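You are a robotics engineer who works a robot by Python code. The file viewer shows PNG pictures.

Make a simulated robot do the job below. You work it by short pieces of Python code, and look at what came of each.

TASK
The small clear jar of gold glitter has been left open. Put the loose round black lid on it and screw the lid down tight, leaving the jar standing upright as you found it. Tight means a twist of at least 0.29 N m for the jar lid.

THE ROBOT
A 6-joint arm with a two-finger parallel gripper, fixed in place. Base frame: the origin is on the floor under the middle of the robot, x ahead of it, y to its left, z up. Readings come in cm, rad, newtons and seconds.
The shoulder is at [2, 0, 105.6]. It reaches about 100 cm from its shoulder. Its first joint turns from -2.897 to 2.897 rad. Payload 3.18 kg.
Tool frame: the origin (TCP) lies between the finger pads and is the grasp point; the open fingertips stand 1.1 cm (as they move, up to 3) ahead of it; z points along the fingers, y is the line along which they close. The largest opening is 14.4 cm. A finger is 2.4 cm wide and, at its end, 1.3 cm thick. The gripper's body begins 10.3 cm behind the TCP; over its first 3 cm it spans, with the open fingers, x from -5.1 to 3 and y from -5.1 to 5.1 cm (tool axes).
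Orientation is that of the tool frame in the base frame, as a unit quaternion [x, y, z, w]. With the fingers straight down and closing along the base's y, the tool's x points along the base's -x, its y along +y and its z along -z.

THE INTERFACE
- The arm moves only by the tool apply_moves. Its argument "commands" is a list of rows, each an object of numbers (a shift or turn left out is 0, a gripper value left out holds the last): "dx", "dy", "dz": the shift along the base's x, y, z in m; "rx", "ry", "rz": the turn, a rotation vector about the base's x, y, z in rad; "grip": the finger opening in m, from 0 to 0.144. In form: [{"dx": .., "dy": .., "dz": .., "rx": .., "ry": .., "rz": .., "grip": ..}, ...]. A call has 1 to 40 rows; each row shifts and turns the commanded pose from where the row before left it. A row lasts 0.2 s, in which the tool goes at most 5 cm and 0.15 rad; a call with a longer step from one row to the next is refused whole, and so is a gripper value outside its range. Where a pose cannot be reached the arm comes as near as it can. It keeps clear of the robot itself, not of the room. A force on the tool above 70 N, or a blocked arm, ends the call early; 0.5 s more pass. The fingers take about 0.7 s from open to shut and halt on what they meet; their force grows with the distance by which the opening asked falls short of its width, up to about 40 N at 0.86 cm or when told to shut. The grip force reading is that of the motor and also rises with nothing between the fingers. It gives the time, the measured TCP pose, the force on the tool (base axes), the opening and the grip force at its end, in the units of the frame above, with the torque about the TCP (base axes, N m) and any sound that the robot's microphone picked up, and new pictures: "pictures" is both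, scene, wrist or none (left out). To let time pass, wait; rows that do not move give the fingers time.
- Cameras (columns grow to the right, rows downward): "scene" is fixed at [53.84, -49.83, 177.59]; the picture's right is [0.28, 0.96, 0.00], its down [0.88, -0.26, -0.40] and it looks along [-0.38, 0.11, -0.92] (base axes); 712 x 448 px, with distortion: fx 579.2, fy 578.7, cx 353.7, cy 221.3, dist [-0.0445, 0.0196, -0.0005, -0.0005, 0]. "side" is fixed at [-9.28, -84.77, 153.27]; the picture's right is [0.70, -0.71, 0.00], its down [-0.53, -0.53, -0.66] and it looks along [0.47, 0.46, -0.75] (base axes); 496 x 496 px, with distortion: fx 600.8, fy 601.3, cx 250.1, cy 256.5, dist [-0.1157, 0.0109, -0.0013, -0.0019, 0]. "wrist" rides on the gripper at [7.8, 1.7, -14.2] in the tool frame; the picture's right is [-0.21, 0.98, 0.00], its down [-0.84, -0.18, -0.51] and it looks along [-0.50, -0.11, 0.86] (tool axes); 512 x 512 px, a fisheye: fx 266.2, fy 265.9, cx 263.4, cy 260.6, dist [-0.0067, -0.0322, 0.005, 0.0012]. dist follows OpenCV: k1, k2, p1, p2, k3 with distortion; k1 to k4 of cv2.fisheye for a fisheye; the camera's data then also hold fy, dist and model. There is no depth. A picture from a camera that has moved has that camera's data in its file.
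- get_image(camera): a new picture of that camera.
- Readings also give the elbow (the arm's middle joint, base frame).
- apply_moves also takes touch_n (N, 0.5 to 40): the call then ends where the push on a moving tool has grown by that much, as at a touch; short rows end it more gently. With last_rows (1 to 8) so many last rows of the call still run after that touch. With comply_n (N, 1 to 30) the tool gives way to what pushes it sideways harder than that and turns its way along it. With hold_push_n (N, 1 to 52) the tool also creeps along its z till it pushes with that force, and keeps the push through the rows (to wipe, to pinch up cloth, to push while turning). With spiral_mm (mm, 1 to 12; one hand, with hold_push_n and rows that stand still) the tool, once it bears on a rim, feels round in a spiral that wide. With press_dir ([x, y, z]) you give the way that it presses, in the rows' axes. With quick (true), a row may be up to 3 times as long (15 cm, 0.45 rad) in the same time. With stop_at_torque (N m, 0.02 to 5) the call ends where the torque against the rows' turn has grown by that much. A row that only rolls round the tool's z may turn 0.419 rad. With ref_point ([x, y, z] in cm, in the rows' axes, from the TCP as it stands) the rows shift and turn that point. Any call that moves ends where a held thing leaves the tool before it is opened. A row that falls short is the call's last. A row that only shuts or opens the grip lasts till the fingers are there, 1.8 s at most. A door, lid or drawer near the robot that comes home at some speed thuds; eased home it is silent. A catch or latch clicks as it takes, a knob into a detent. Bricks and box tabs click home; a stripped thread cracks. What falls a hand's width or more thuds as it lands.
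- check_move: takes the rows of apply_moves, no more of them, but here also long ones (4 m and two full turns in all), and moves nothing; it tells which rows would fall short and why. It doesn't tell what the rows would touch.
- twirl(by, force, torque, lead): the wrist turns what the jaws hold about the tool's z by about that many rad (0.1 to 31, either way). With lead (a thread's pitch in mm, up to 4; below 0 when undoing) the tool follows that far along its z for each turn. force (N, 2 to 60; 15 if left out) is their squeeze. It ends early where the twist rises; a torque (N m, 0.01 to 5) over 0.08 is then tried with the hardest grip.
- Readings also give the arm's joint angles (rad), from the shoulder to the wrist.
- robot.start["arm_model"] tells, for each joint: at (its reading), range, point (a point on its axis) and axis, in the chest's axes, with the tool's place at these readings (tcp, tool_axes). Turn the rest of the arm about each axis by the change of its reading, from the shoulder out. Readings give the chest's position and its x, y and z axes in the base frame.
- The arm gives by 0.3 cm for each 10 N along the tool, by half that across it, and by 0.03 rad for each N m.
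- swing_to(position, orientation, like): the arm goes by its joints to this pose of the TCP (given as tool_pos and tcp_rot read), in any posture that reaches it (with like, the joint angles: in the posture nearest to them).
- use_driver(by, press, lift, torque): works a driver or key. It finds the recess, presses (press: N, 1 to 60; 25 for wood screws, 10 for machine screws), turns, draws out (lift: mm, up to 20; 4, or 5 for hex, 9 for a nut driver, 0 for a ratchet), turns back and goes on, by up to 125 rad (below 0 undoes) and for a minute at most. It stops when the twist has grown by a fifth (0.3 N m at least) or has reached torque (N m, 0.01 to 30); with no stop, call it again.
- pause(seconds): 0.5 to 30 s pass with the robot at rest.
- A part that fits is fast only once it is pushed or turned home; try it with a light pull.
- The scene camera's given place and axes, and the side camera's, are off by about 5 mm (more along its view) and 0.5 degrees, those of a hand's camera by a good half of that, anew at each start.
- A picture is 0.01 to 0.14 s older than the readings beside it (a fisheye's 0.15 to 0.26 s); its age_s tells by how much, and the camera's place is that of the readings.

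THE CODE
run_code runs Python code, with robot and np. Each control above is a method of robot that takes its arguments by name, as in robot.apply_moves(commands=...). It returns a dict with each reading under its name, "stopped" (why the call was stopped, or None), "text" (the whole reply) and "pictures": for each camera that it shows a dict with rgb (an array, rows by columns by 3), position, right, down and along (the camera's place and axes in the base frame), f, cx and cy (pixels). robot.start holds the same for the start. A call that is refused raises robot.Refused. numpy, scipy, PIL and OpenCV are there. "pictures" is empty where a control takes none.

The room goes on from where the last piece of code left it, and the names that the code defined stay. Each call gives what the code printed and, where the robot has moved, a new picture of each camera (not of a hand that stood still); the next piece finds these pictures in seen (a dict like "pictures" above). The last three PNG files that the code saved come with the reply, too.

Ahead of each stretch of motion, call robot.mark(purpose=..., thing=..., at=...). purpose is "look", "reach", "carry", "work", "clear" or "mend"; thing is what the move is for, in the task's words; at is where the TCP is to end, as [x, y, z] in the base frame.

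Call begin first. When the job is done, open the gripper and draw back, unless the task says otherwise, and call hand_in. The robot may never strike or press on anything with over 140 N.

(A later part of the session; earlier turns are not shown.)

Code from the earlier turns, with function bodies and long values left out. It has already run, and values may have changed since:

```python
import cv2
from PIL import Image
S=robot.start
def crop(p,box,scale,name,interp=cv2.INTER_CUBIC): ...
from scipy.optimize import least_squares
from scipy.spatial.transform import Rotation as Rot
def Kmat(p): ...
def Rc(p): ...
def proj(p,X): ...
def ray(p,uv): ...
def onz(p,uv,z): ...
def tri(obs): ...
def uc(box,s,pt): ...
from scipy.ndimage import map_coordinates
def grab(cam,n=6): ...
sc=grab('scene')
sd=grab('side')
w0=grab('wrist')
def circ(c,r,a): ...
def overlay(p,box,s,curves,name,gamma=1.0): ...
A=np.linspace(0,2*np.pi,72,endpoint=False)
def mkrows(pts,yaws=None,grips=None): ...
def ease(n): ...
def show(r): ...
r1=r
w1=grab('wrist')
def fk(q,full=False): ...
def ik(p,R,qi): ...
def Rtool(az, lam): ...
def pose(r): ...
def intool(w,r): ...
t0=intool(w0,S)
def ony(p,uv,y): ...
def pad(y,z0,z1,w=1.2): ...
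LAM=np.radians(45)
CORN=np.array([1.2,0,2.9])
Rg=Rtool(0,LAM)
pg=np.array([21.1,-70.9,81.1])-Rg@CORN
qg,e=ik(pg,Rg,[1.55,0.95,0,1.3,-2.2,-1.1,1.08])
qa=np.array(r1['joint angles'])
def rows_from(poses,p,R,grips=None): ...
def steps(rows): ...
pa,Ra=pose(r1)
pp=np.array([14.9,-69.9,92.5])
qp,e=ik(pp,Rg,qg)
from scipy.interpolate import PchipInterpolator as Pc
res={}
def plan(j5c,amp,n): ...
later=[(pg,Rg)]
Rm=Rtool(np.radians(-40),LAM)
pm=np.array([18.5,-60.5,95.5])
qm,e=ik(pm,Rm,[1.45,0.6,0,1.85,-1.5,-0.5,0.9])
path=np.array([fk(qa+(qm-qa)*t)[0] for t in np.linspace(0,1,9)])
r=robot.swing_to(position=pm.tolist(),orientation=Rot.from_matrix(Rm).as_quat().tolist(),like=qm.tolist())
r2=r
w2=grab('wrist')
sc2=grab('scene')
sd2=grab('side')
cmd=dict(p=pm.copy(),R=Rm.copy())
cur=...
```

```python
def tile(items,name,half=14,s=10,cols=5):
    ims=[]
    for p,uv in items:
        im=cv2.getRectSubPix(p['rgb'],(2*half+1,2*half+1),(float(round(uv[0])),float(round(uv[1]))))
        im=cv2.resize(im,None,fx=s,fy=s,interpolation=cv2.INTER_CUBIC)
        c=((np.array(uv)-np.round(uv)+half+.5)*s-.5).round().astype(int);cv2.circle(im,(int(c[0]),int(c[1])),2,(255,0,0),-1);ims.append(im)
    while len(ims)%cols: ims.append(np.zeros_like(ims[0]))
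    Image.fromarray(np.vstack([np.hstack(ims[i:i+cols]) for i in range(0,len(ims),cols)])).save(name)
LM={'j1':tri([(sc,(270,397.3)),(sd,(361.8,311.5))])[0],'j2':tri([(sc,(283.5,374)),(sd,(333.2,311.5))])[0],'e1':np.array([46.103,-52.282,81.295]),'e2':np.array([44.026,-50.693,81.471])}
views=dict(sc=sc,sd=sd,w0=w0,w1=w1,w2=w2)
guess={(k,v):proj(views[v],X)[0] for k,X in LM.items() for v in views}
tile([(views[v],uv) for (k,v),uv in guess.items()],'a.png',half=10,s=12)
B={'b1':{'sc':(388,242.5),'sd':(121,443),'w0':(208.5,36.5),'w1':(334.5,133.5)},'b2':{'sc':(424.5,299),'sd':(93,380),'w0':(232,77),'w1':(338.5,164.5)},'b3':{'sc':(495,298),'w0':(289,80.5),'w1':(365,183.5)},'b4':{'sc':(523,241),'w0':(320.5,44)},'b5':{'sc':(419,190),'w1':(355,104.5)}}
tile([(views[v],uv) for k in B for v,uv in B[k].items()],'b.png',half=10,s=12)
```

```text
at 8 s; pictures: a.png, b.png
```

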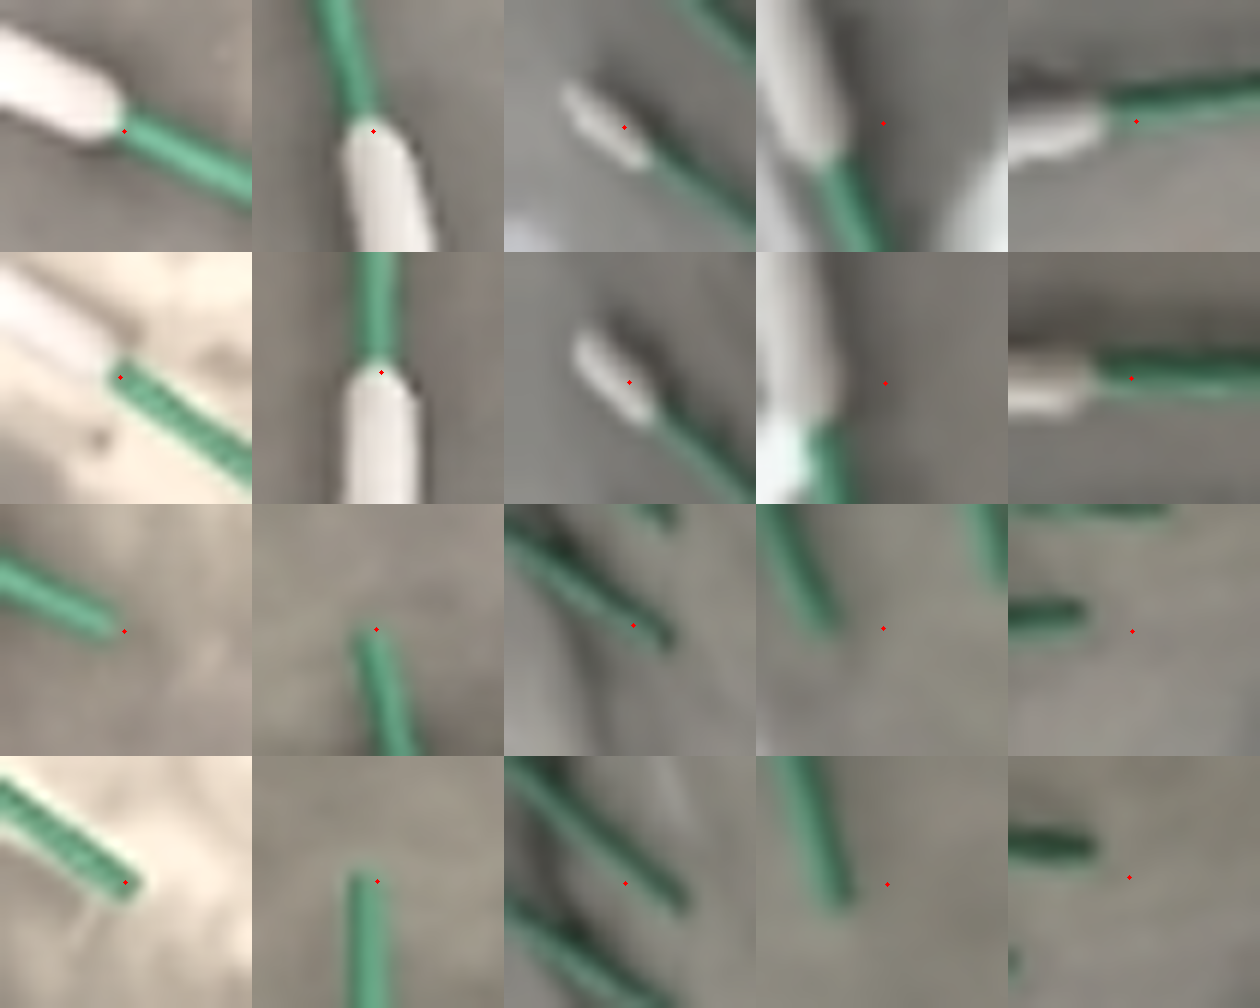

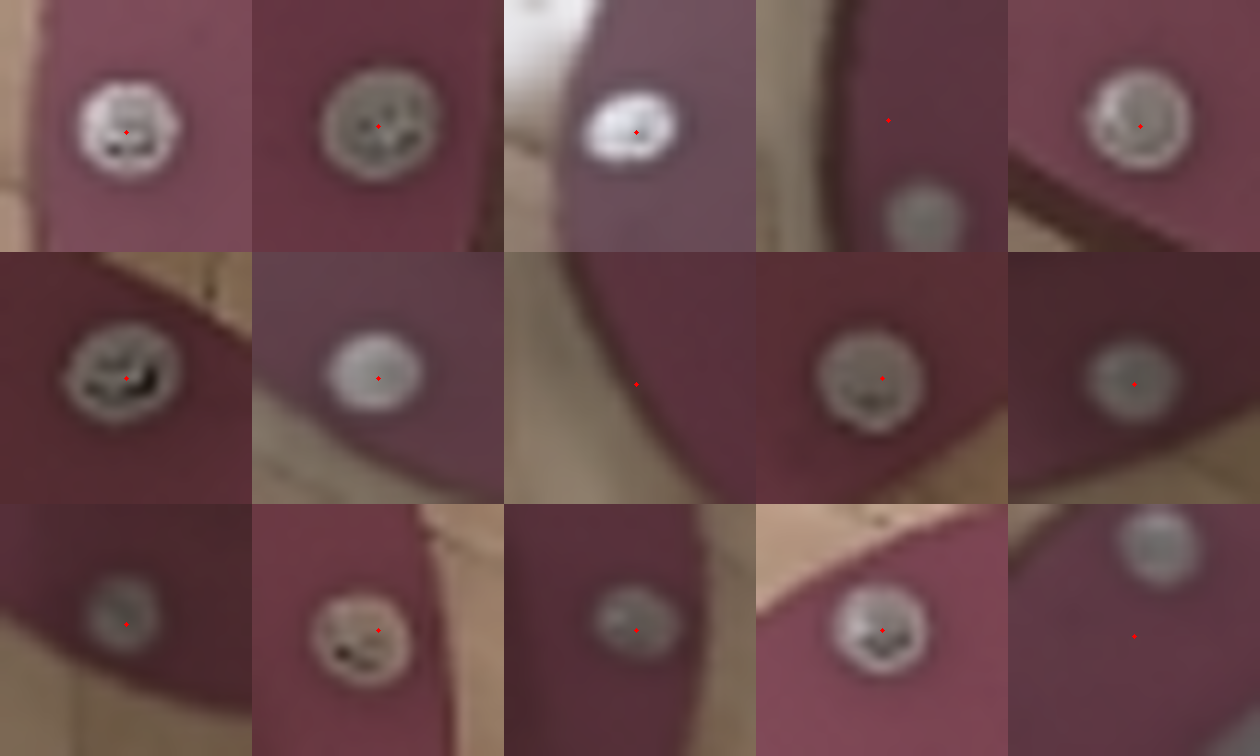

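```python
def untile(uv,pt,half=10,s=12):
    W=(2*half+1)*s;return np.round(uv)-half+((np.array(pt)%W)+.5)/s-.5
pk={'j1':[(124,122),(371,118),(650,159),(833,166),(1107,111)],'j2':[(114,369),(379,362),(654,417),(826,427),(1094,377)],'e1':[(115,632),(371,630),(670,644),(827,635),(1086,616)],'e2':[(137,891),(365,872),(685,909),(839,912),(1097,852)]}
OBS=[]
for k in pk:
    for v,pt in zip(views,pk[k]): OBS.append((k,v,untile(guess[k,v],pt),0.4))
for k,k0,v,pt in [('b1','b1','sc',(128,130)),('b1','b1','sd',(380,124)),('b1','b1','w0',(630,127)),('b2','b1','w1',(923,217)),('b2','b2','sc',(1140,121)),('b2','b2','sd',(124,374)),('b2','b2','w0',(374,373)),('b3','b3','sc',(871,382)),('b3','b3','w0',(1134,381)),('b3','b3','w1',(123,614)),('b4','b4','sc',(362,640)),('b4','b4','w0',(637,623)),('b1','b5','w1',(1159,545))]:
    OBS.append((k,v,untile(B[k0][v],pt),0.3))
for k in('b1','b2','b3','b4'): LM[k]=tri([(views[v],uv) for kk,v,uv,_ in OBS if kk==k])[0]
# finger points: (view, pose, opening key, kind, sx, sy, uv, sigma)
FO=[]
def addf(v,ps,ok,box,s,l):
    for kind,sx,sy,pt in l: FO.append((v,ps,ok,kind,sx,sy,uc(box,s,pt),0.35 if kind=='pin' else 0.7))
addf('sd','w2','o7',(190,270),7,[('pin',-1,1,(386,195)),('pin',-1,-1,(447,724)),('tip',-1,1,(643,400)),('tip',1,1,(546,463)),('base',-1,1,(402,268)),('base',1,1,(306,328))])
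addf('sc','w2','o7',(160,190),8,[('pin',-1,-1,(258,184)),('pin',-1,1,(727,383)),('tip',-1,-1,(272,490)),('tip',1,-1,(333,453)),('base',1,-1,(375,197))])
addf('sd','w1','o7',(160,100),8,[('pin',1,1,(199,713)),('pin',1,-1,(814,703))])
addf('w1','w1','o7',(140,200),6,[('pin',1,-1,(133,507)),('pin',1,1,(1284,301)),('tip',1,-1,(408,200)),('tip',-1,-1,(458,365)),('base',1,-1,(275,480)),('base',-1,-1,(360,668)),('tip',1,1,(1003,80)),('tip',-1,1,(1025,255)),('base',1,1,(1133,326)),('base',-1,1,(1150,543))])
addf('w0','w0','o14',(90,200),4,[('pin',1,-1,(29,458)),('pin',1,1,(1386,225)),('tip',1,-1,(256,222)),('tip',-1,-1,(304,332)),('base',1,-1,(115,438)),('base',-1,-1,(190,553)),('tip',1,1,(1114,62)),('tip',-1,1,(1116,185)),('base',1,1,(1288,236)),('base',-1,1,(1268,390))])
CT=np.array([7.8,1.7,-14.2]);RT=Rc(t0)
def toolpose(w):
    R=Rc(w).T@RT;return np.array(w['position'])-R@np.array(t0['position']),R
def avgpose(l): return np.mean([a for a,b in l],0),Rot.from_matrix([b for a,b in l]).mean().as_matrix()
POSE={'w0':avgpose([pose(S),toolpose(w0)]),'w1':avgpose([pose(r1),toolpose(w1)]),'w2':avgpose([pose(r2),toolpose(w2)])}
def mkcam(p,pos,R):
    c=dict(p);c['position']=pos;c['right'],c['down'],c['along']=R;return c
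rv=lambda v:Rot.from_rotvec(v).as_matrix()
PAR={'sc':np.zeros(6),'sd':np.zeros(6),'wc':np.zeros(6),'fx':np.array([1.7,1.2]),'o7':np.array([5,-3.3,3.5,2.8,3.8,-2.8]),'o14':np.array([8.6,-5,7.16,1.1,7.4,-4.5])}
for k in POSE: PAR['p'+k]=np.zeros(6)
for k in LM: PAR[k]=LM[k].copy()
PAR['lid']=np.array([21.1,-70.9,82,2.13,1.25]);PAR['rim']=np.array([22.8,-63,87.3,2.15])
def gpose(P,k): a,b=POSE[k];d=P['p'+k];return a+d[:3],rv(d[3:])@b
def wcam(P,w,a,b): return mkcam(w,a+b@(CT+P['wc'][:3]),(b@rv(P['wc'][3:])@RT.T).T)
def gcam(P,v):
    p=views[v]
    if v[0]=='s': d=P[v[:2]];return mkcam(p,np.array(p['position'])+d[:3],Rc(p)@rv(d[3:]).T)
    return wcam(P,p,*gpose(P,v))
def getc(P,name):
    if name=='lidtop': return P['lid'][:3],P['lid'][3]
    if name=='lidbot': return P['lid'][:3]-[0,0,P['lid'][4]],P['lid'][3]
    if name=='rim': return P['rim'][:3],P['rim'][3]
EO=[]
def cres(cam,c,r,pts):
    X=onz(cam,pts,c[2]);a=np.arctan2(X[:,1]-c[1],X[:,0]-c[0])
    u=proj(cam,circ(c,r,a));t=proj(cam,circ(c,r,a+1e-3))-u;t/=np.linalg.norm(t,axis=1)[:,None]
    d=pts-u;return d[:,0]*t[:,1]-d[:,1]*t[:,0]
def resid(P,det=False):
    cams={v:gcam(P,v) for v in views};out={}
    out['pri']=np.r_[P['sc']/([.6]*3+[.009]*3),P['sd']/([.6]*3+[.009]*3),P['wc']/([.3]*3+[.005]*3),(P['fx'][1]-1.2)/.05,(P['o14'][3]-1.1)/.15,(P['o7'][2]-3.5)/.1,(P['o14'][2]-7.165)/.1]
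    for k in POSE: out['p'+k]=P['p'+k]/([.07]*3+[.002]*3)
    for k,v,uv,sg in OBS: out[k,v]=(proj(cams[v],P[k][:3])[0]-uv)/sg
    for v,ps,ok,kind,sx,sy,uv,sg in FO:
        i={'pin':0,'tip':2,'base':4}[kind];X=np.array([sx*P['fx'][0 if kind=='pin' else 1],sy*P[ok][i],P[ok][i+1]]);a,b=gpose(P,ps)
        out[v,ps,kind,sx,sy]=(proj(cams[v],a+b@X)[0]-uv)/sg
    for name,v,pts,sg in EO: out[name,v,'e']=cres(cams[v],*getc(P,name),pts)/sg
    return out if det else np.concatenate(list(out.values()))
def solve():
    ks=list(PAR);ix=np.cumsum([0]+[len(PAR[k]) for k in ks]);un=lambda x:{k:x[ix[i]:ix[i+1]] for i,k in enumerate(ks)}
    o=least_squares(lambda x:resid(un(x)),np.concatenate([PAR[k] for k in ks]),loss='soft_l1',f_scale=1.5,x_scale='jac',max_nfev=25)
    PAR.update(un(o.x));sd_=un(np.sqrt(np.diag(np.linalg.pinv(o.jac.T@o.jac))))
    print('cost',o.cost,len(o.fun))
    for k in ks: print(k,PAR[k],'+-',sd_[k])
OBS0=list(OBS)
OBS+=[('lid','sc',uc((150,260),9,(272,421)),.4),('lid','sd',uc((270,345),8,(577,795)),.4),('lid','w2',uc((175,105),10,(311,676)),.7),('rim','sc',uc((150,260),9,(637,314)),.4),('rim','sd',uc((270,345),8,(294,251)),.4),('rim','w2',uc((175,105),10,(934,770)),.7)]
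solve()
print({k:v.round(1) for k,v in resid(PAR,True).items() if np.abs(v).max()>2})
```

```text
cost 751.2968221821548 184
sc [ 0.281 -2.503  1.583  0.021 -0.017 -0.011] +- [0.441 0.419 0.433 0.004 0.005 0.003]
sd [ 0.988  0.386  1.224 -0.026  0.007  0.004] +- [0.377 0.371 0.437 0.007 0.005 0.004]
wc [ 0.713  0.223  0.281 -0.002 -0.031 -0.004] +- [0.103 0.054 0.133 0.002 0.005 0.002]
fx [1.644 1.185] +- [0.056 0.016]
o7 [ 4.949 -3.311  3.604  3.096  3.867 -2.582] +- [0.033 0.138 0.035 0.14  0.036 0.127]
o14 [ 8.653 -5.133  7.376  1.163  7.717 -4.359] +- [0.069 0.137 0.054 0.126 0.065 0.129]
pw0 [ 0.001 -0.033 -0.193 -0.001 -0.001  0.006] +- [0.069 0.074 0.164 0.002 0.002 0.004]
pw1 [-0.071  0.02   0.469  0.027 -0.021 -0.025] +- [0.084 0.067 0.186 0.006 0.004 0.005]
pw2 [ 0.05   0.019 -0.032 -0.     0.011  0.   ] +- [0.076 0.067 0.073 0.002 0.006 0.002]
j1 [ 41.247 -60.301  80.224] +- [0.168 0.126 0.235]
j2 [ 38.208 -57.267  80.22 ] +- [0.152 0.116 0.223]
e1 [ 47.765 -52.809  80.083] +- [0.18  0.124 0.255]
e2 [ 45.842 -50.909  80.073] +- [0.169 0.119 0.242]
b1 [  3.882 -22.841  28.499] +- [0.372 0.367 1.238]
b2 [ 19.71  -15.064  17.716] +- [0.42  0.28  1.348]
b3 [25.246  3.022 18.017] +- [0.39  0.342 1.241]
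b4 [14.104 13.866 27.137] +- [0.627 0.669 2.138]
lid [ 22.22  -71.802  81.022   7.482   2.213] +- [0.15  0.176 0.187 0.    0.   ]
rim [ 23.95  -63.708  86.448 926.649] +- [0.123 0.121 0.157 0.   ]
{'pri': array([ 0.5, -4.2,  2.6,  2.3, -1.9, -1.2,  1.6,  0.6,  2. , -2.8,  0.7,  0.4,  2.4,  0.7,  0.9, -0.4, -6.1, -0.8, -0.3,  0.4,  1. ,  2.1]), 'pw0': array([ 0. , -0.5, -2.8, -0.5, -0.5,  3.1]), 'pw1': array([ -1. ,   0.3,   6.7,  13.4, -10.5, -12.7]), 'pw2': array([ 0.7,  0.3, -0.5, -0.1,  5.7,  0.2]), ('j1', 'w1'): array([-6.3,  1.6]), ('j2', 'w1'): array([-9.1,  0.3]), ('e1', 'sd'): array([ 1.7, -4.6]), ('e1', 'w1'): array([ 0.1, -3.6]), ('e2', 'sd'): array([ 1.6, -5. ]), ('e2', 'w1'): array([ 0.2, -4.8]), ('b1', 'sd'): array([-128.7,    0.6]), ('b1', 'w0'): array([-56.1,   0.8]), ('b2', 'w1'): array([2.2, 5. ]), ('b2', 'sc'): array([12.6, -1.7]), ('b2', 'sd'): array([106.2,  59.2]), ('b3', 'w0'): array([1.1, 3.2]), ('b4', 'w0'): array([-0.2, -2.1]), ('lid', 'sc'): array([-6.2,  1.6]), ('lid', 'sd'): array([-4.2, -0.2]), ('sd', 'w2', 'pin', -1, 1): array([ 2.3, -0.8]), ('sd', 'w2', 'tip', -1, 1): array([-0.8,  2.3]), ('sd', 'w2', 'base', 1, 1): array([-0. ,  2.7]), ('sd', 'w1', 'pin', 1, -1): array([0.4, 5. ])}
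at 8 s; pictures: none, as the robot has not moved
```

```python
new=[]
for k,v,uv,sg in OBS:
    if k[0]=='b':
        X=onz(views[v],uv,2.5)[0];a=np.degrees(np.arctan2(X[1],X[0]));print(k,v,X,a.round())
        k='b%d'%(int(np.floor(a/60))%6)
    new.append((k,v,uv,sg))
```

```text
b1 sc [ -8.218 -19.774   2.5  ] -113.0
b1 sd [ 14.24  -13.531   2.5  ] -44.0
b1 w0 [ -6.976 -21.196   2.5  ] -108.0
b2 w1 [ 14.591 -16.139   2.5  ] -48.0
b2 sc [ 12.932 -14.67    2.5  ] -49.0
b2 sd [20.331  7.501  2.5  ] 20.0
b2 w0 [ 14.398 -16.14    2.5  ] -48.0
b3 sc [19.095  6.228  2.5  ] 18.0
b3 w0 [20.683  4.894  2.5  ] 13.0
b3 w1 [20.825  4.89   2.5  ] 13.0
b4 sc [ 4.005 21.982  2.5  ] 80.0
b4 w0 [ 5.692 20.824  2.5  ] 75.0
b1 w1 [ -6.53  -21.236   2.5  ] -107.0
at 8 s; pictures: none, as the robot has not moved
```

```python
OBS=[({'b1':'b2','b2':'b3'}[k] if (k[0]=='b' and v=='sd') else k,v,uv,sg) for k,v,uv,sg in OBS]
for k in('b1','b2','b3','b4'): PAR[k]=tri([(views[v],uv) for kk,v,uv,_ in OBS if kk==k])[0]
for k in ('sc','sd','wc','pw0','pw1','pw2'): PAR[k]=np.zeros(6)
PAR['lid'][3:]=[2.13,1.25];PAR['rim'][3]=2.15
_res=resid
def resid(P,det=False):
    o=_res(P,True);o['sz']=np.r_[(P['lid'][3:]-[2.13,1.25])/.5,(P['rim'][3]-2.15)/.5]
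    return o if det else np.concatenate(list(o.values()))
solve()
print({k:v.round(1) for k,v in resid(PAR,True).items() if np.abs(v).max()>2})
def curs(): return [circ(*getc(PAR,n),A) for n in('lidtop','lidbot','rim')]
overlay(gcam(PAR,'w2'),(175,105,305,205),10,curs(),'a.png',.7)
overlay(gcam(PAR,'w1'),(80,10,170,80),12,curs(),'b.png',.7)
overlay(gcam(PAR,'sd'),(270,345,380,480),8,curs(),'c.png')
```

```text
cost 23.688622090339482 187
sc [ 0.621  0.078  0.183 -0.005 -0.007  0.002] +- [0.272 0.179 0.275 0.002 0.003 0.002]
sd [ 0.502 -0.05  -0.539 -0.006 -0.002 -0.005] +- [0.205 0.194 0.258 0.002 0.002 0.002]
wc [ 0.142  0.216  0.222 -0.001 -0.005 -0.003] +- [0.056 0.035 0.111 0.002 0.002 0.002]
fx [1.369 1.138] +- [0.038 0.014]
o7 [ 4.94  -3.222  3.54   2.95   3.745 -2.778] +- [0.024 0.115 0.031 0.119 0.027 0.11 ]
o14 [ 8.567 -5.105  7.236  1.017  7.439 -4.574] +- [0.053 0.116 0.043 0.113 0.046 0.11 ]
pw0 [ 0.009 -0.001  0.025  0.     0.001  0.001] +- [0.065 0.068 0.065 0.002 0.002 0.002]
pw1 [-0.033  0.008  0.016  0.001 -0.001 -0.001] +- [0.061 0.06  0.059 0.002 0.002 0.002]
pw2 [ 0.01  -0.007 -0.039 -0.002  0.001 -0.001] +- [0.064 0.062 0.065 0.002 0.002 0.002]
j1 [ 40.846 -60.227  80.417] +- [0.094 0.087 0.147]
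j2 [ 37.8   -57.226  80.45 ] +- [0.087 0.082 0.143]
e1 [ 47.23  -52.826  80.185] +- [0.101 0.086 0.151]
e2 [ 45.321 -50.964  80.216] +- [0.097 0.084 0.15 ]
b1 [ -5.893 -20.949   3.91 ] +- [0.338 0.181 0.721]
b2 [ 15.016 -15.852   4.063] +- [0.241 0.184 0.598]
b3 [21.099  4.866  3.936] +- [0.251 0.245 0.675]
b4 [ 5.988 20.701  3.102] +- [0.574 0.629 1.814]
lid [ 22.012 -71.53   81.131   2.13    1.25 ] +- [0.091 0.107 0.155 0.5   0.5  ]
rim [ 23.707 -63.585  86.571   2.15 ] +- [0.08  0.085 0.134 0.5  ]
{}
at 8 s; pictures: a.png, b.png, c.png
```

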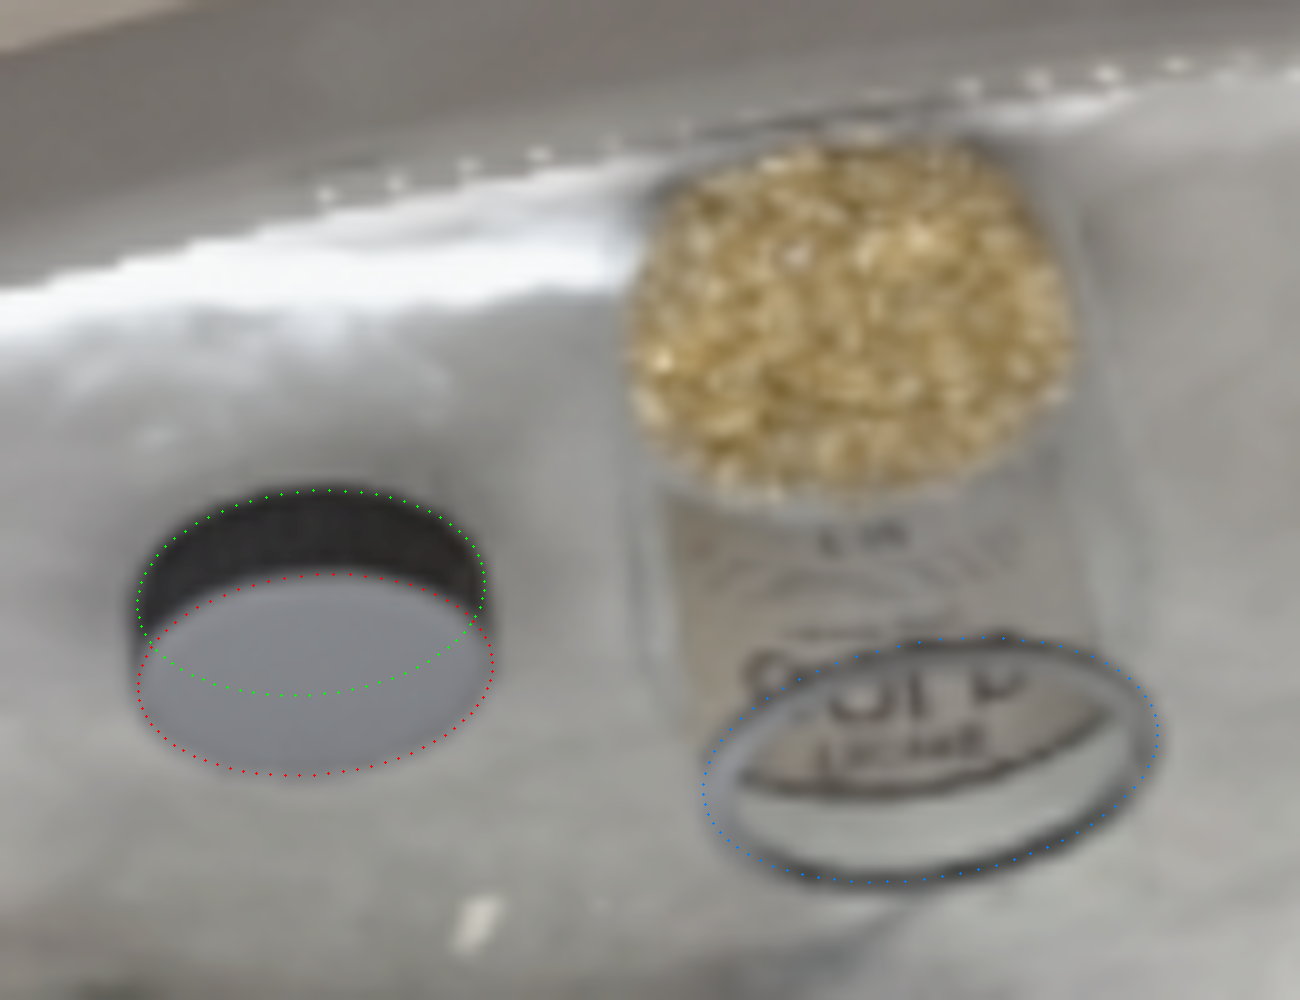

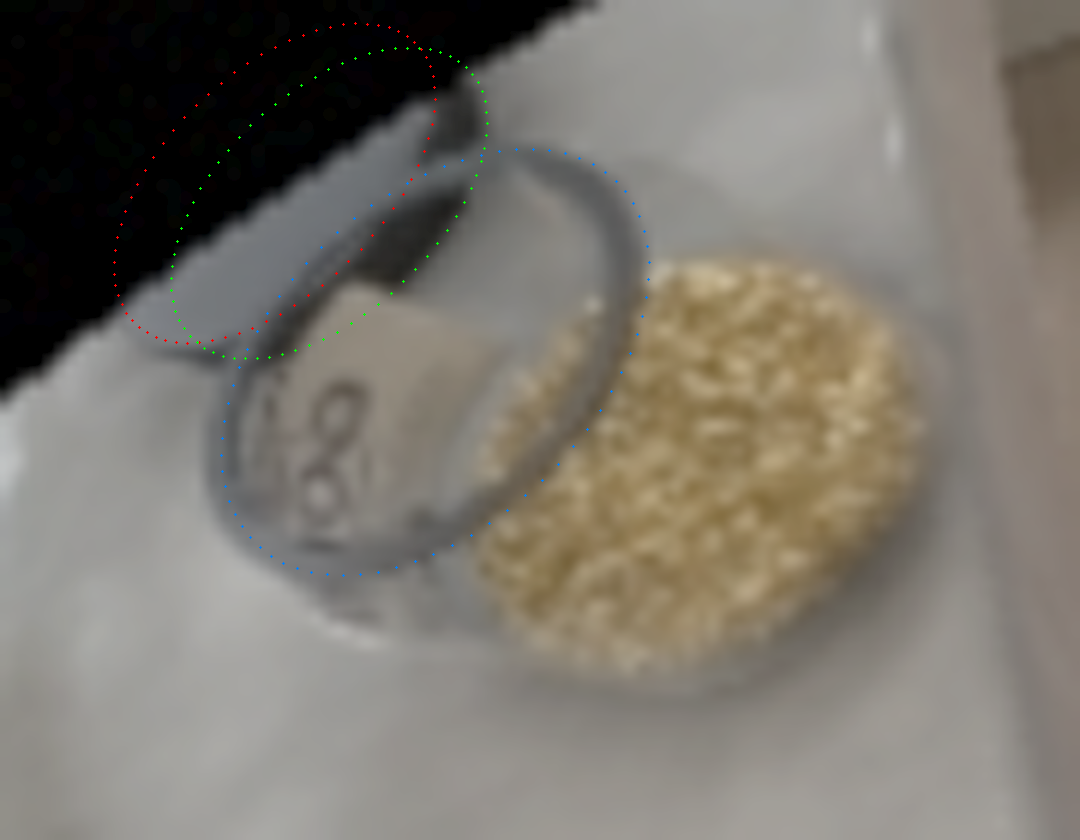

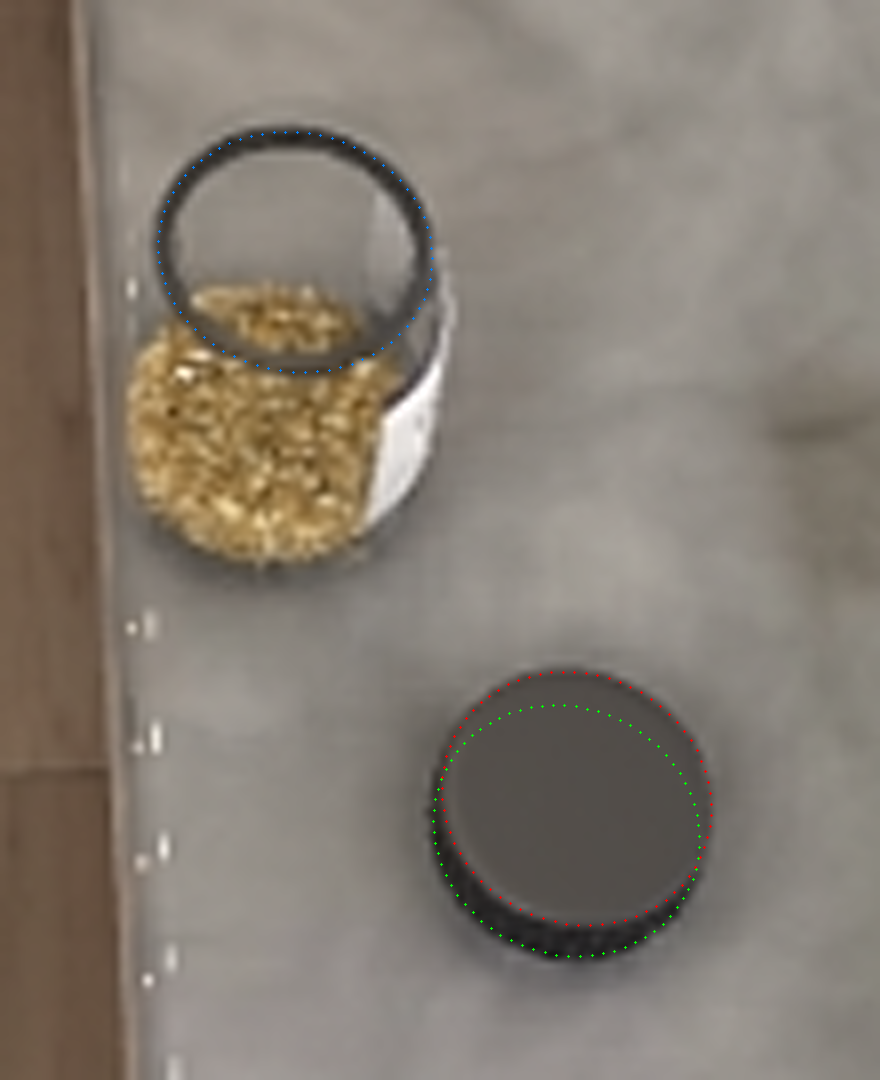

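```python
CORN=np.array([1.17,0,3.0])
def bez(ctrl,s):
    from math import comb
    ctrl=np.array(ctrl,float);n=len(ctrl)-1
    return sum(comb(n,i)*(s**i*(1-s)**(n-i))[:,None]*ctrl[i] for i in range(n+1))
def go(poses,grips=None,**kw):
    rows=rows_from(poses,cmd['p'],cmd['R'],grips)
    c=robot.check_move(commands=rows)
    if 'would fall short' in c['text']: raise RuntimeError(c['text'])
    r=robot.apply_moves(commands=rows,**kw)
    cmd.update(p=np.array(poses[-1][0]),R=poses[-1][1])
    return r
AZG=np.radians(-4);Rg=Rtool(AZG,LAM)
pg=np.array([22.0,-71.53,80.05])-Rg@CORN
pre=pg+[-1.0,0,2.3];print(pg,ik(pg,Rg,qg),ik(pre,Rg,qg))
s=ease(14);pts=bez([cmd['p'],[18.3,-69,95],pre+[-1.5,0,6],pre],s)
azs=np.radians(-40)+(AZG-np.radians(-40))*np.minimum(1,s*1.3)
r=go([(p,Rtool(a,LAM)) for p,a in zip(pts,azs)],[0.058]*14);show(r);r3=r;print(cmd['p'])
w3=grab('wrist');sc3=grab('scene');sd3=grab('side')
views['w3']=w3;POSE['w3']=avgpose([pose(r3),toolpose(w3)]);PAR['pw3']=np.zeros(6)
overlay(gcam(PAR,'w3'),(170,130,420,300),6,curs(),'a.png',.7)
```

```text
[ 20.709 -71.44   82.999] (array([ 1.571,  1.256,  0.   ,  0.802, -2.277, -1.188,  1.256]), np.float64(2.784742294388735e-14)) (array([ 1.586,  1.219,  0.   ,  0.809, -2.289, -1.216,  1.27 ]), np.float64(3.2104703477920735e-14))
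time: 11.7
tool_pos: [19.71, -71.48, 85.44]
tcp_rot: [0.033, 0.924, -0.013, 0.382]
wrist_force: [-0.1, 0.9, -0.3]
torque: [0.0, -0.02, -0.02]
grip_width: 5.8
grip_force: 0.0
joint angles: [1.587, 1.22, 0.0, 0.805, -2.292, -1.22, 1.276]
elbow: [1.46, -38.27, 115.53]
joints allow a turn about the tool's z of: [1.745, -4.189]
chest position: [-0.02, -0.02, 105.67]
chest axes: [[1.0, 0.0, 0.0], [0.0, 1.0, 0.0], [0.0, 0.0, 1.0]]
[ 19.709 -71.44   85.299]
at 12 s; pictures: scene, wrist, side, a.png
```

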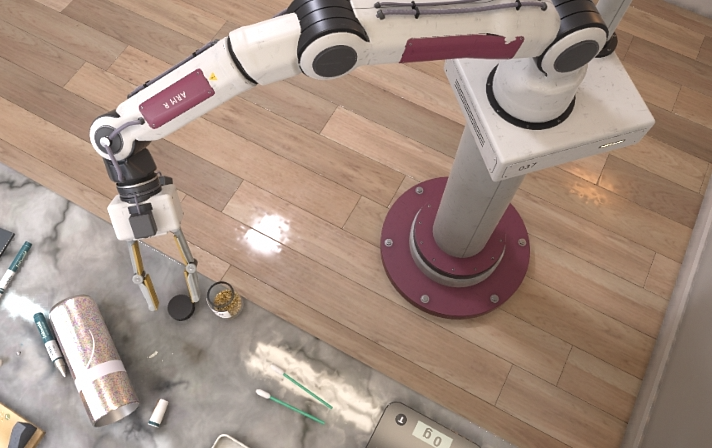

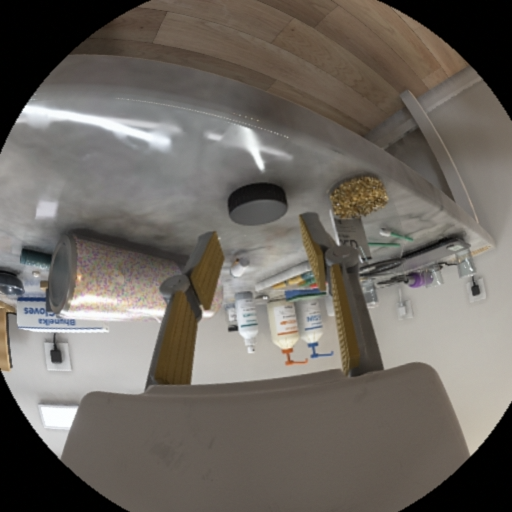

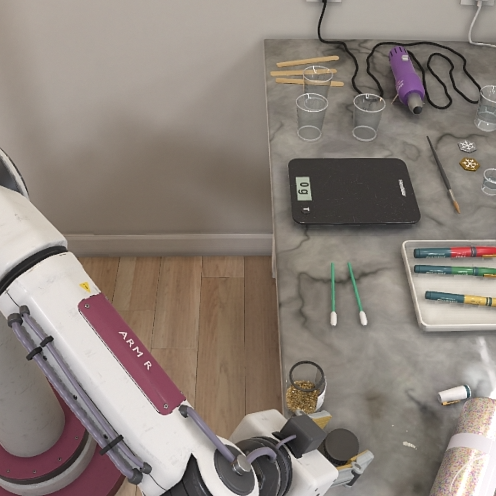

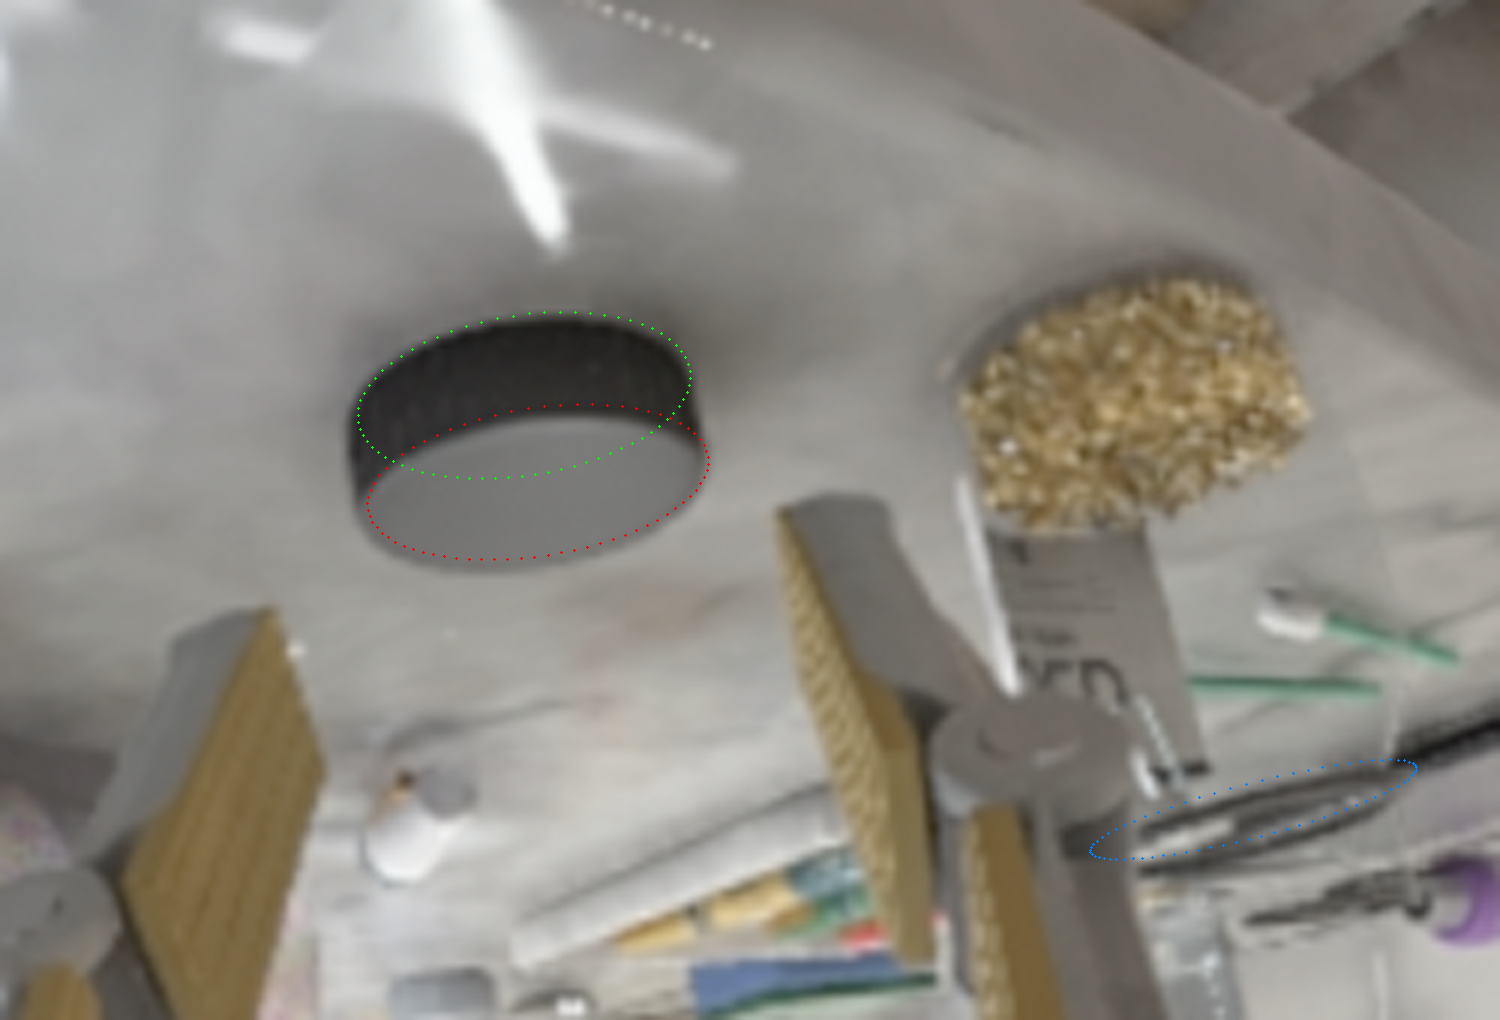

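```python
from scipy.ndimage import gaussian_filter1d
def edges(cam,c,r,angs,pol,win=3.0,thr=3):
    g=cam['avg'].mean(2);u=proj(cam,circ(c,r,angs));t=proj(cam,circ(c,r,angs+1e-3))-u;t/=np.linalg.norm(t,axis=1)[:,None]
    nn=np.c_[t[:,1],-t[:,0]];o=proj(cam,circ(c,r*1.05,angs))-u;nn*=np.sign((nn*o).sum(1))[:,None]
    ss=np.arange(-win-1,win+1.01,.1);out=[]
    for a,b in zip(u,nn):
        pts=a+ss[:,None]*b;pr=map_coordinates(g,[pts[:,1],pts[:,0]],order=1)
        d=gaussian_filter1d(pr,5,order=1)*10*pol;i=np.argmax(d[10:-10])+10
        if d[i]>thr and 10<i<len(ss)-11: out.append(pts[i])
    return np.array(out)
def near(cam,c): return np.arctan2(cam['position'][1]-c[1],cam['position'][0]-c[0])
def lid_edges(v):
    cam=gcam(PAR,v);c,r=getc(PAR,'lidtop');a0=near(cam,c);w=3 if v[0]=='w' else 1.5
    e1=edges(cam,c,r,a0+np.linspace(-1.1,1.1,10),-1,w);e2=edges(cam,c,r,a0+np.pi+np.linspace(-1.45,1.45,14),1,w)
    e3=edges(cam,*getc(PAR,'lidbot'),a0+np.linspace(-1.45,1.45,14),1,w)
    return [('lidtop',v,np.vstack([e1,e2]),.5),('lidbot',v,e3,.5)]
def rim_edges(v,angs=None):
    cam=gcam(PAR,v);c,r=getc(PAR,'rim');a0=near(cam,c)
    return [('rim',v,edges(cam,c,r,a0+(np.linspace(0,2*np.pi,24,endpoint=False) if angs is None else angs),1,2),.6)]
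EO.clear()
for v in('sc','sd','w2','w3'): EO+=lid_edges(v)
for v in('sc','sd','w1','w2'): EO+=rim_edges(v)
OBS=[o for o in OBS if o[0] not in('lid','rim')]
b=(170,130)
OBS+=[('j2','w3',uc(b,6,(1325,622)),.5),('e2','w3',uc(b,6,(1458,661)),.5),('e1','w3',uc(b,6,(1381,691)),.5)]
solve()
print({k:np.sqrt((v**2).mean()).round(2) for k,v in resid(PAR,True).items() if k[-1]=='e' or np.abs(v).max()>2})
overlay(gcam(PAR,'w3'),(170,130,420,300),6,curs()+[e[2] for e in EO if e[1]=='w3'],'a.png',.7)
tc=wcam(PAR,w3,np.zeros(3),np.eye(3))
def onx(p,uv,x):
    d=ray(p,uv); o=np.array(p['position']); return o+d*((x-o[0])/d[:,0])[:,None]
print(onx(tc,[uc(b,6,(277,605)),uc(b,6,(775,513))],PAR['fx'][1]),gpose(PAR,'w3')[0],cmd['p'])
```

```text
cost 57.365106041659004 433
sc [ 0.773  0.153  0.122 -0.006 -0.005  0.002] +- [0.23  0.164 0.236 0.002 0.002 0.002]
sd [ 0.659 -0.034 -0.361 -0.008 -0.    -0.004] +- [0.193 0.172 0.202 0.002 0.002 0.002]
wc [ 0.12   0.228  0.225 -0.    -0.003 -0.003] +- [0.044 0.031 0.103 0.002 0.002 0.001]
fx [1.358 1.137] +- [0.032 0.013]
o7 [ 4.943 -3.204  3.538  2.958  3.743 -2.775] +- [0.021 0.102 0.03  0.108 0.025 0.102]
o14 [ 8.569 -5.093  7.235  1.025  7.432 -4.572] +- [0.049 0.105 0.04  0.105 0.041 0.103]
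pw0 [ 0.013 -0.     0.016 -0.     0.001  0.002] +- [0.065 0.068 0.063 0.002 0.002 0.002]
pw1 [-0.048 -0.     0.049  0.    -0.    -0.001] +- [0.061 0.057 0.057 0.002 0.002 0.002]
pw2 [ 0.06  -0.034 -0.009 -0.004  0.002 -0.   ] +- [0.059 0.055 0.051 0.002 0.002 0.002]
j1 [ 40.85  -60.276  80.411] +- [0.088 0.069 0.118]
j2 [ 37.794 -57.26   80.442] +- [0.083 0.066 0.111]
e1 [ 47.241 -52.874  80.146] +- [0.092 0.074 0.119]
e2 [ 45.33  -51.013  80.181] +- [0.088 0.073 0.118]
b1 [ -6.099 -21.048   3.624] +- [0.309 0.166 0.667]
b2 [ 14.856 -15.939   3.717] +- [0.214 0.17  0.501]
b3 [20.938  4.852  3.499] +- [0.228 0.23  0.571]
b4 [ 5.652 20.879  2.219] +- [0.553 0.617 1.751]
lid [ 22.026 -71.593  81.208   2.171   1.352] +- [0.078 0.061 0.095 0.009 0.018]
rim [ 23.728 -63.634  86.637   2.225] +- [0.069 0.052 0.092 0.011]
pw3 [-0.039  0.033 -0.056  0.    -0.001 -0.   ] +- [0.066 0.058 0.059 0.002 0.002 0.002]
{'pw2': np.float64(1.03), ('lidtop', 'sc', 'e'): np.float64(0.41), ('lidbot', 'sc', 'e'): np.float64(0.43), ('lidtop', 'sd', 'e'): np.float64(0.37), ('lidbot', 'sd', 'e'): np.float64(0.47), ('lidtop', 'w2', 'e'): np.float64(0.43), ('lidbot', 'w2', 'e'): np.float64(0.27), ('lidtop', 'w3', 'e'): np.float64(0.43), ('lidbot', 'w3', 'e'): np.float64(0.31), ('rim', 'sc', 'e'): np.float64(0.67), ('rim', 'sd', 'e'): np.float64(0.43), ('rim', 'w1', 'e'): np.float64(0.96), ('rim', 'w2', 'e'): np.float64(0.61)}
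[[ 1.137 -2.959  3.091]
 [ 1.137  2.947  2.895]] [ 19.555 -71.553  85.341] [ 19.709 -71.44   85.299]
at 12 s; pictures: a.png
```

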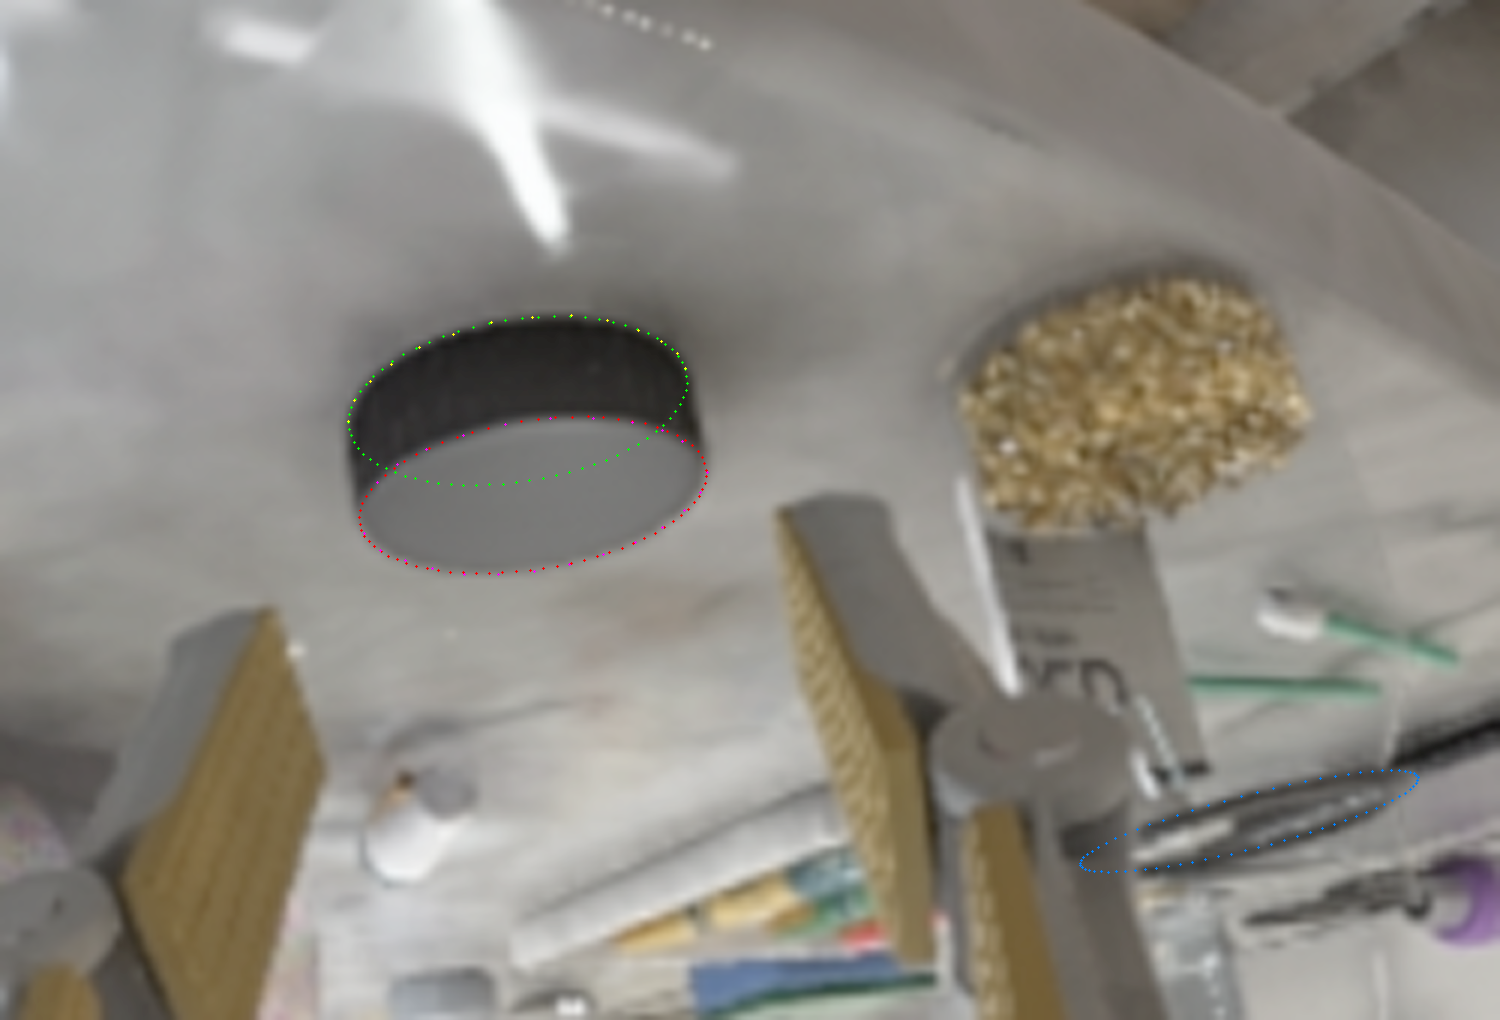

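```python
a3,b3=gpose(PAR,'w3');CORN=np.array([1.15,0,3.03])
d=np.array([*PAR['lid'][:2],PAR['lid'][2]-PAR['lid'][4]+0.17])-(a3+b3@CORN);print(d)
p0=cmd['p'].copy();pts=bez([p0,p0+[d[0]*.8,d[1],d[2]*.5],p0+d],ease(6))
robot.mark(purpose='reach',thing='black lid',at=(p0+d).round(2).tolist())
r=go([(p,Rg) for p in pts],touch_n=3);show(r)
if r['stopped'] is None:
    r=robot.apply_moves(commands=[dict(grip=0.0)]);show(r)
r4=r;w4=grab('wrist');sc4=grab('scene');print(cmd['p'])
c4=wcam(PAR,w4,*avgpose([pose(r4),toolpose(w4)]))
overlay(c4,(190,180,370,300),8,curs(),'a.png',.7)
def fcam(v,p): c=gcam(PAR,v);c['rgb']=p['rgb'];c['avg']=p.get('avg');return c
overlay(fcam('sc',sc4),(135,255,255,335),9,curs(),'b.png')
```

```text
[ 1.146  0.05  -2.358]
time: 13.3
tool_pos: [20.86, -71.58, 82.96]
tcp_rot: [0.033, 0.924, -0.012, 0.382]
wrist_force: [-1.2, -0.9, 0.0]
torque: [0.01, 0.03, -0.03]
grip_width: 5.8
grip_force: 0.0
joint angles: [1.569, 1.258, 0.0, 0.798, -2.279, -1.189, 1.262]
elbow: [2.2, -38.47, 113.87]
joints allow a turn about the tool's z of: [1.745, -4.189]
chest position: [-0.02, -0.02, 105.67]
chest axes: [[1.0, 0.0, 0.0], [0.0, 1.0, 0.0], [0.0, 0.0, 1.0]]
time: 14.6
tool_pos: [20.84, -71.57, 82.98]
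tcp_rot: [0.033, 0.924, -0.012, 0.382]
wrist_force: [0.3, 0.3, -0.3]
mean force: [0.08, 0.01, -0.01]
torque: [0.01, 0.01, -0.01]
grip_width: 4.32
grip_force: 39.8
joint angles: [1.569, 1.258, 0.0, 0.798, -2.279, -1.189, 1.262]
elbow: [2.2, -38.47, 113.87]
joints allow a turn about the tool's z of: [1.745, -4.189]
chest position: [-0.02, -0.02, 105.67]
chest axes: [[1.0, 0.0, 0.0], [0.0, 1.0, 0.0], [0.0, 0.0, 1.0]]
[ 20.855 -71.39   82.94 ]
at 15 s; pictures: scene, wrist, side, a.png, b.png
```

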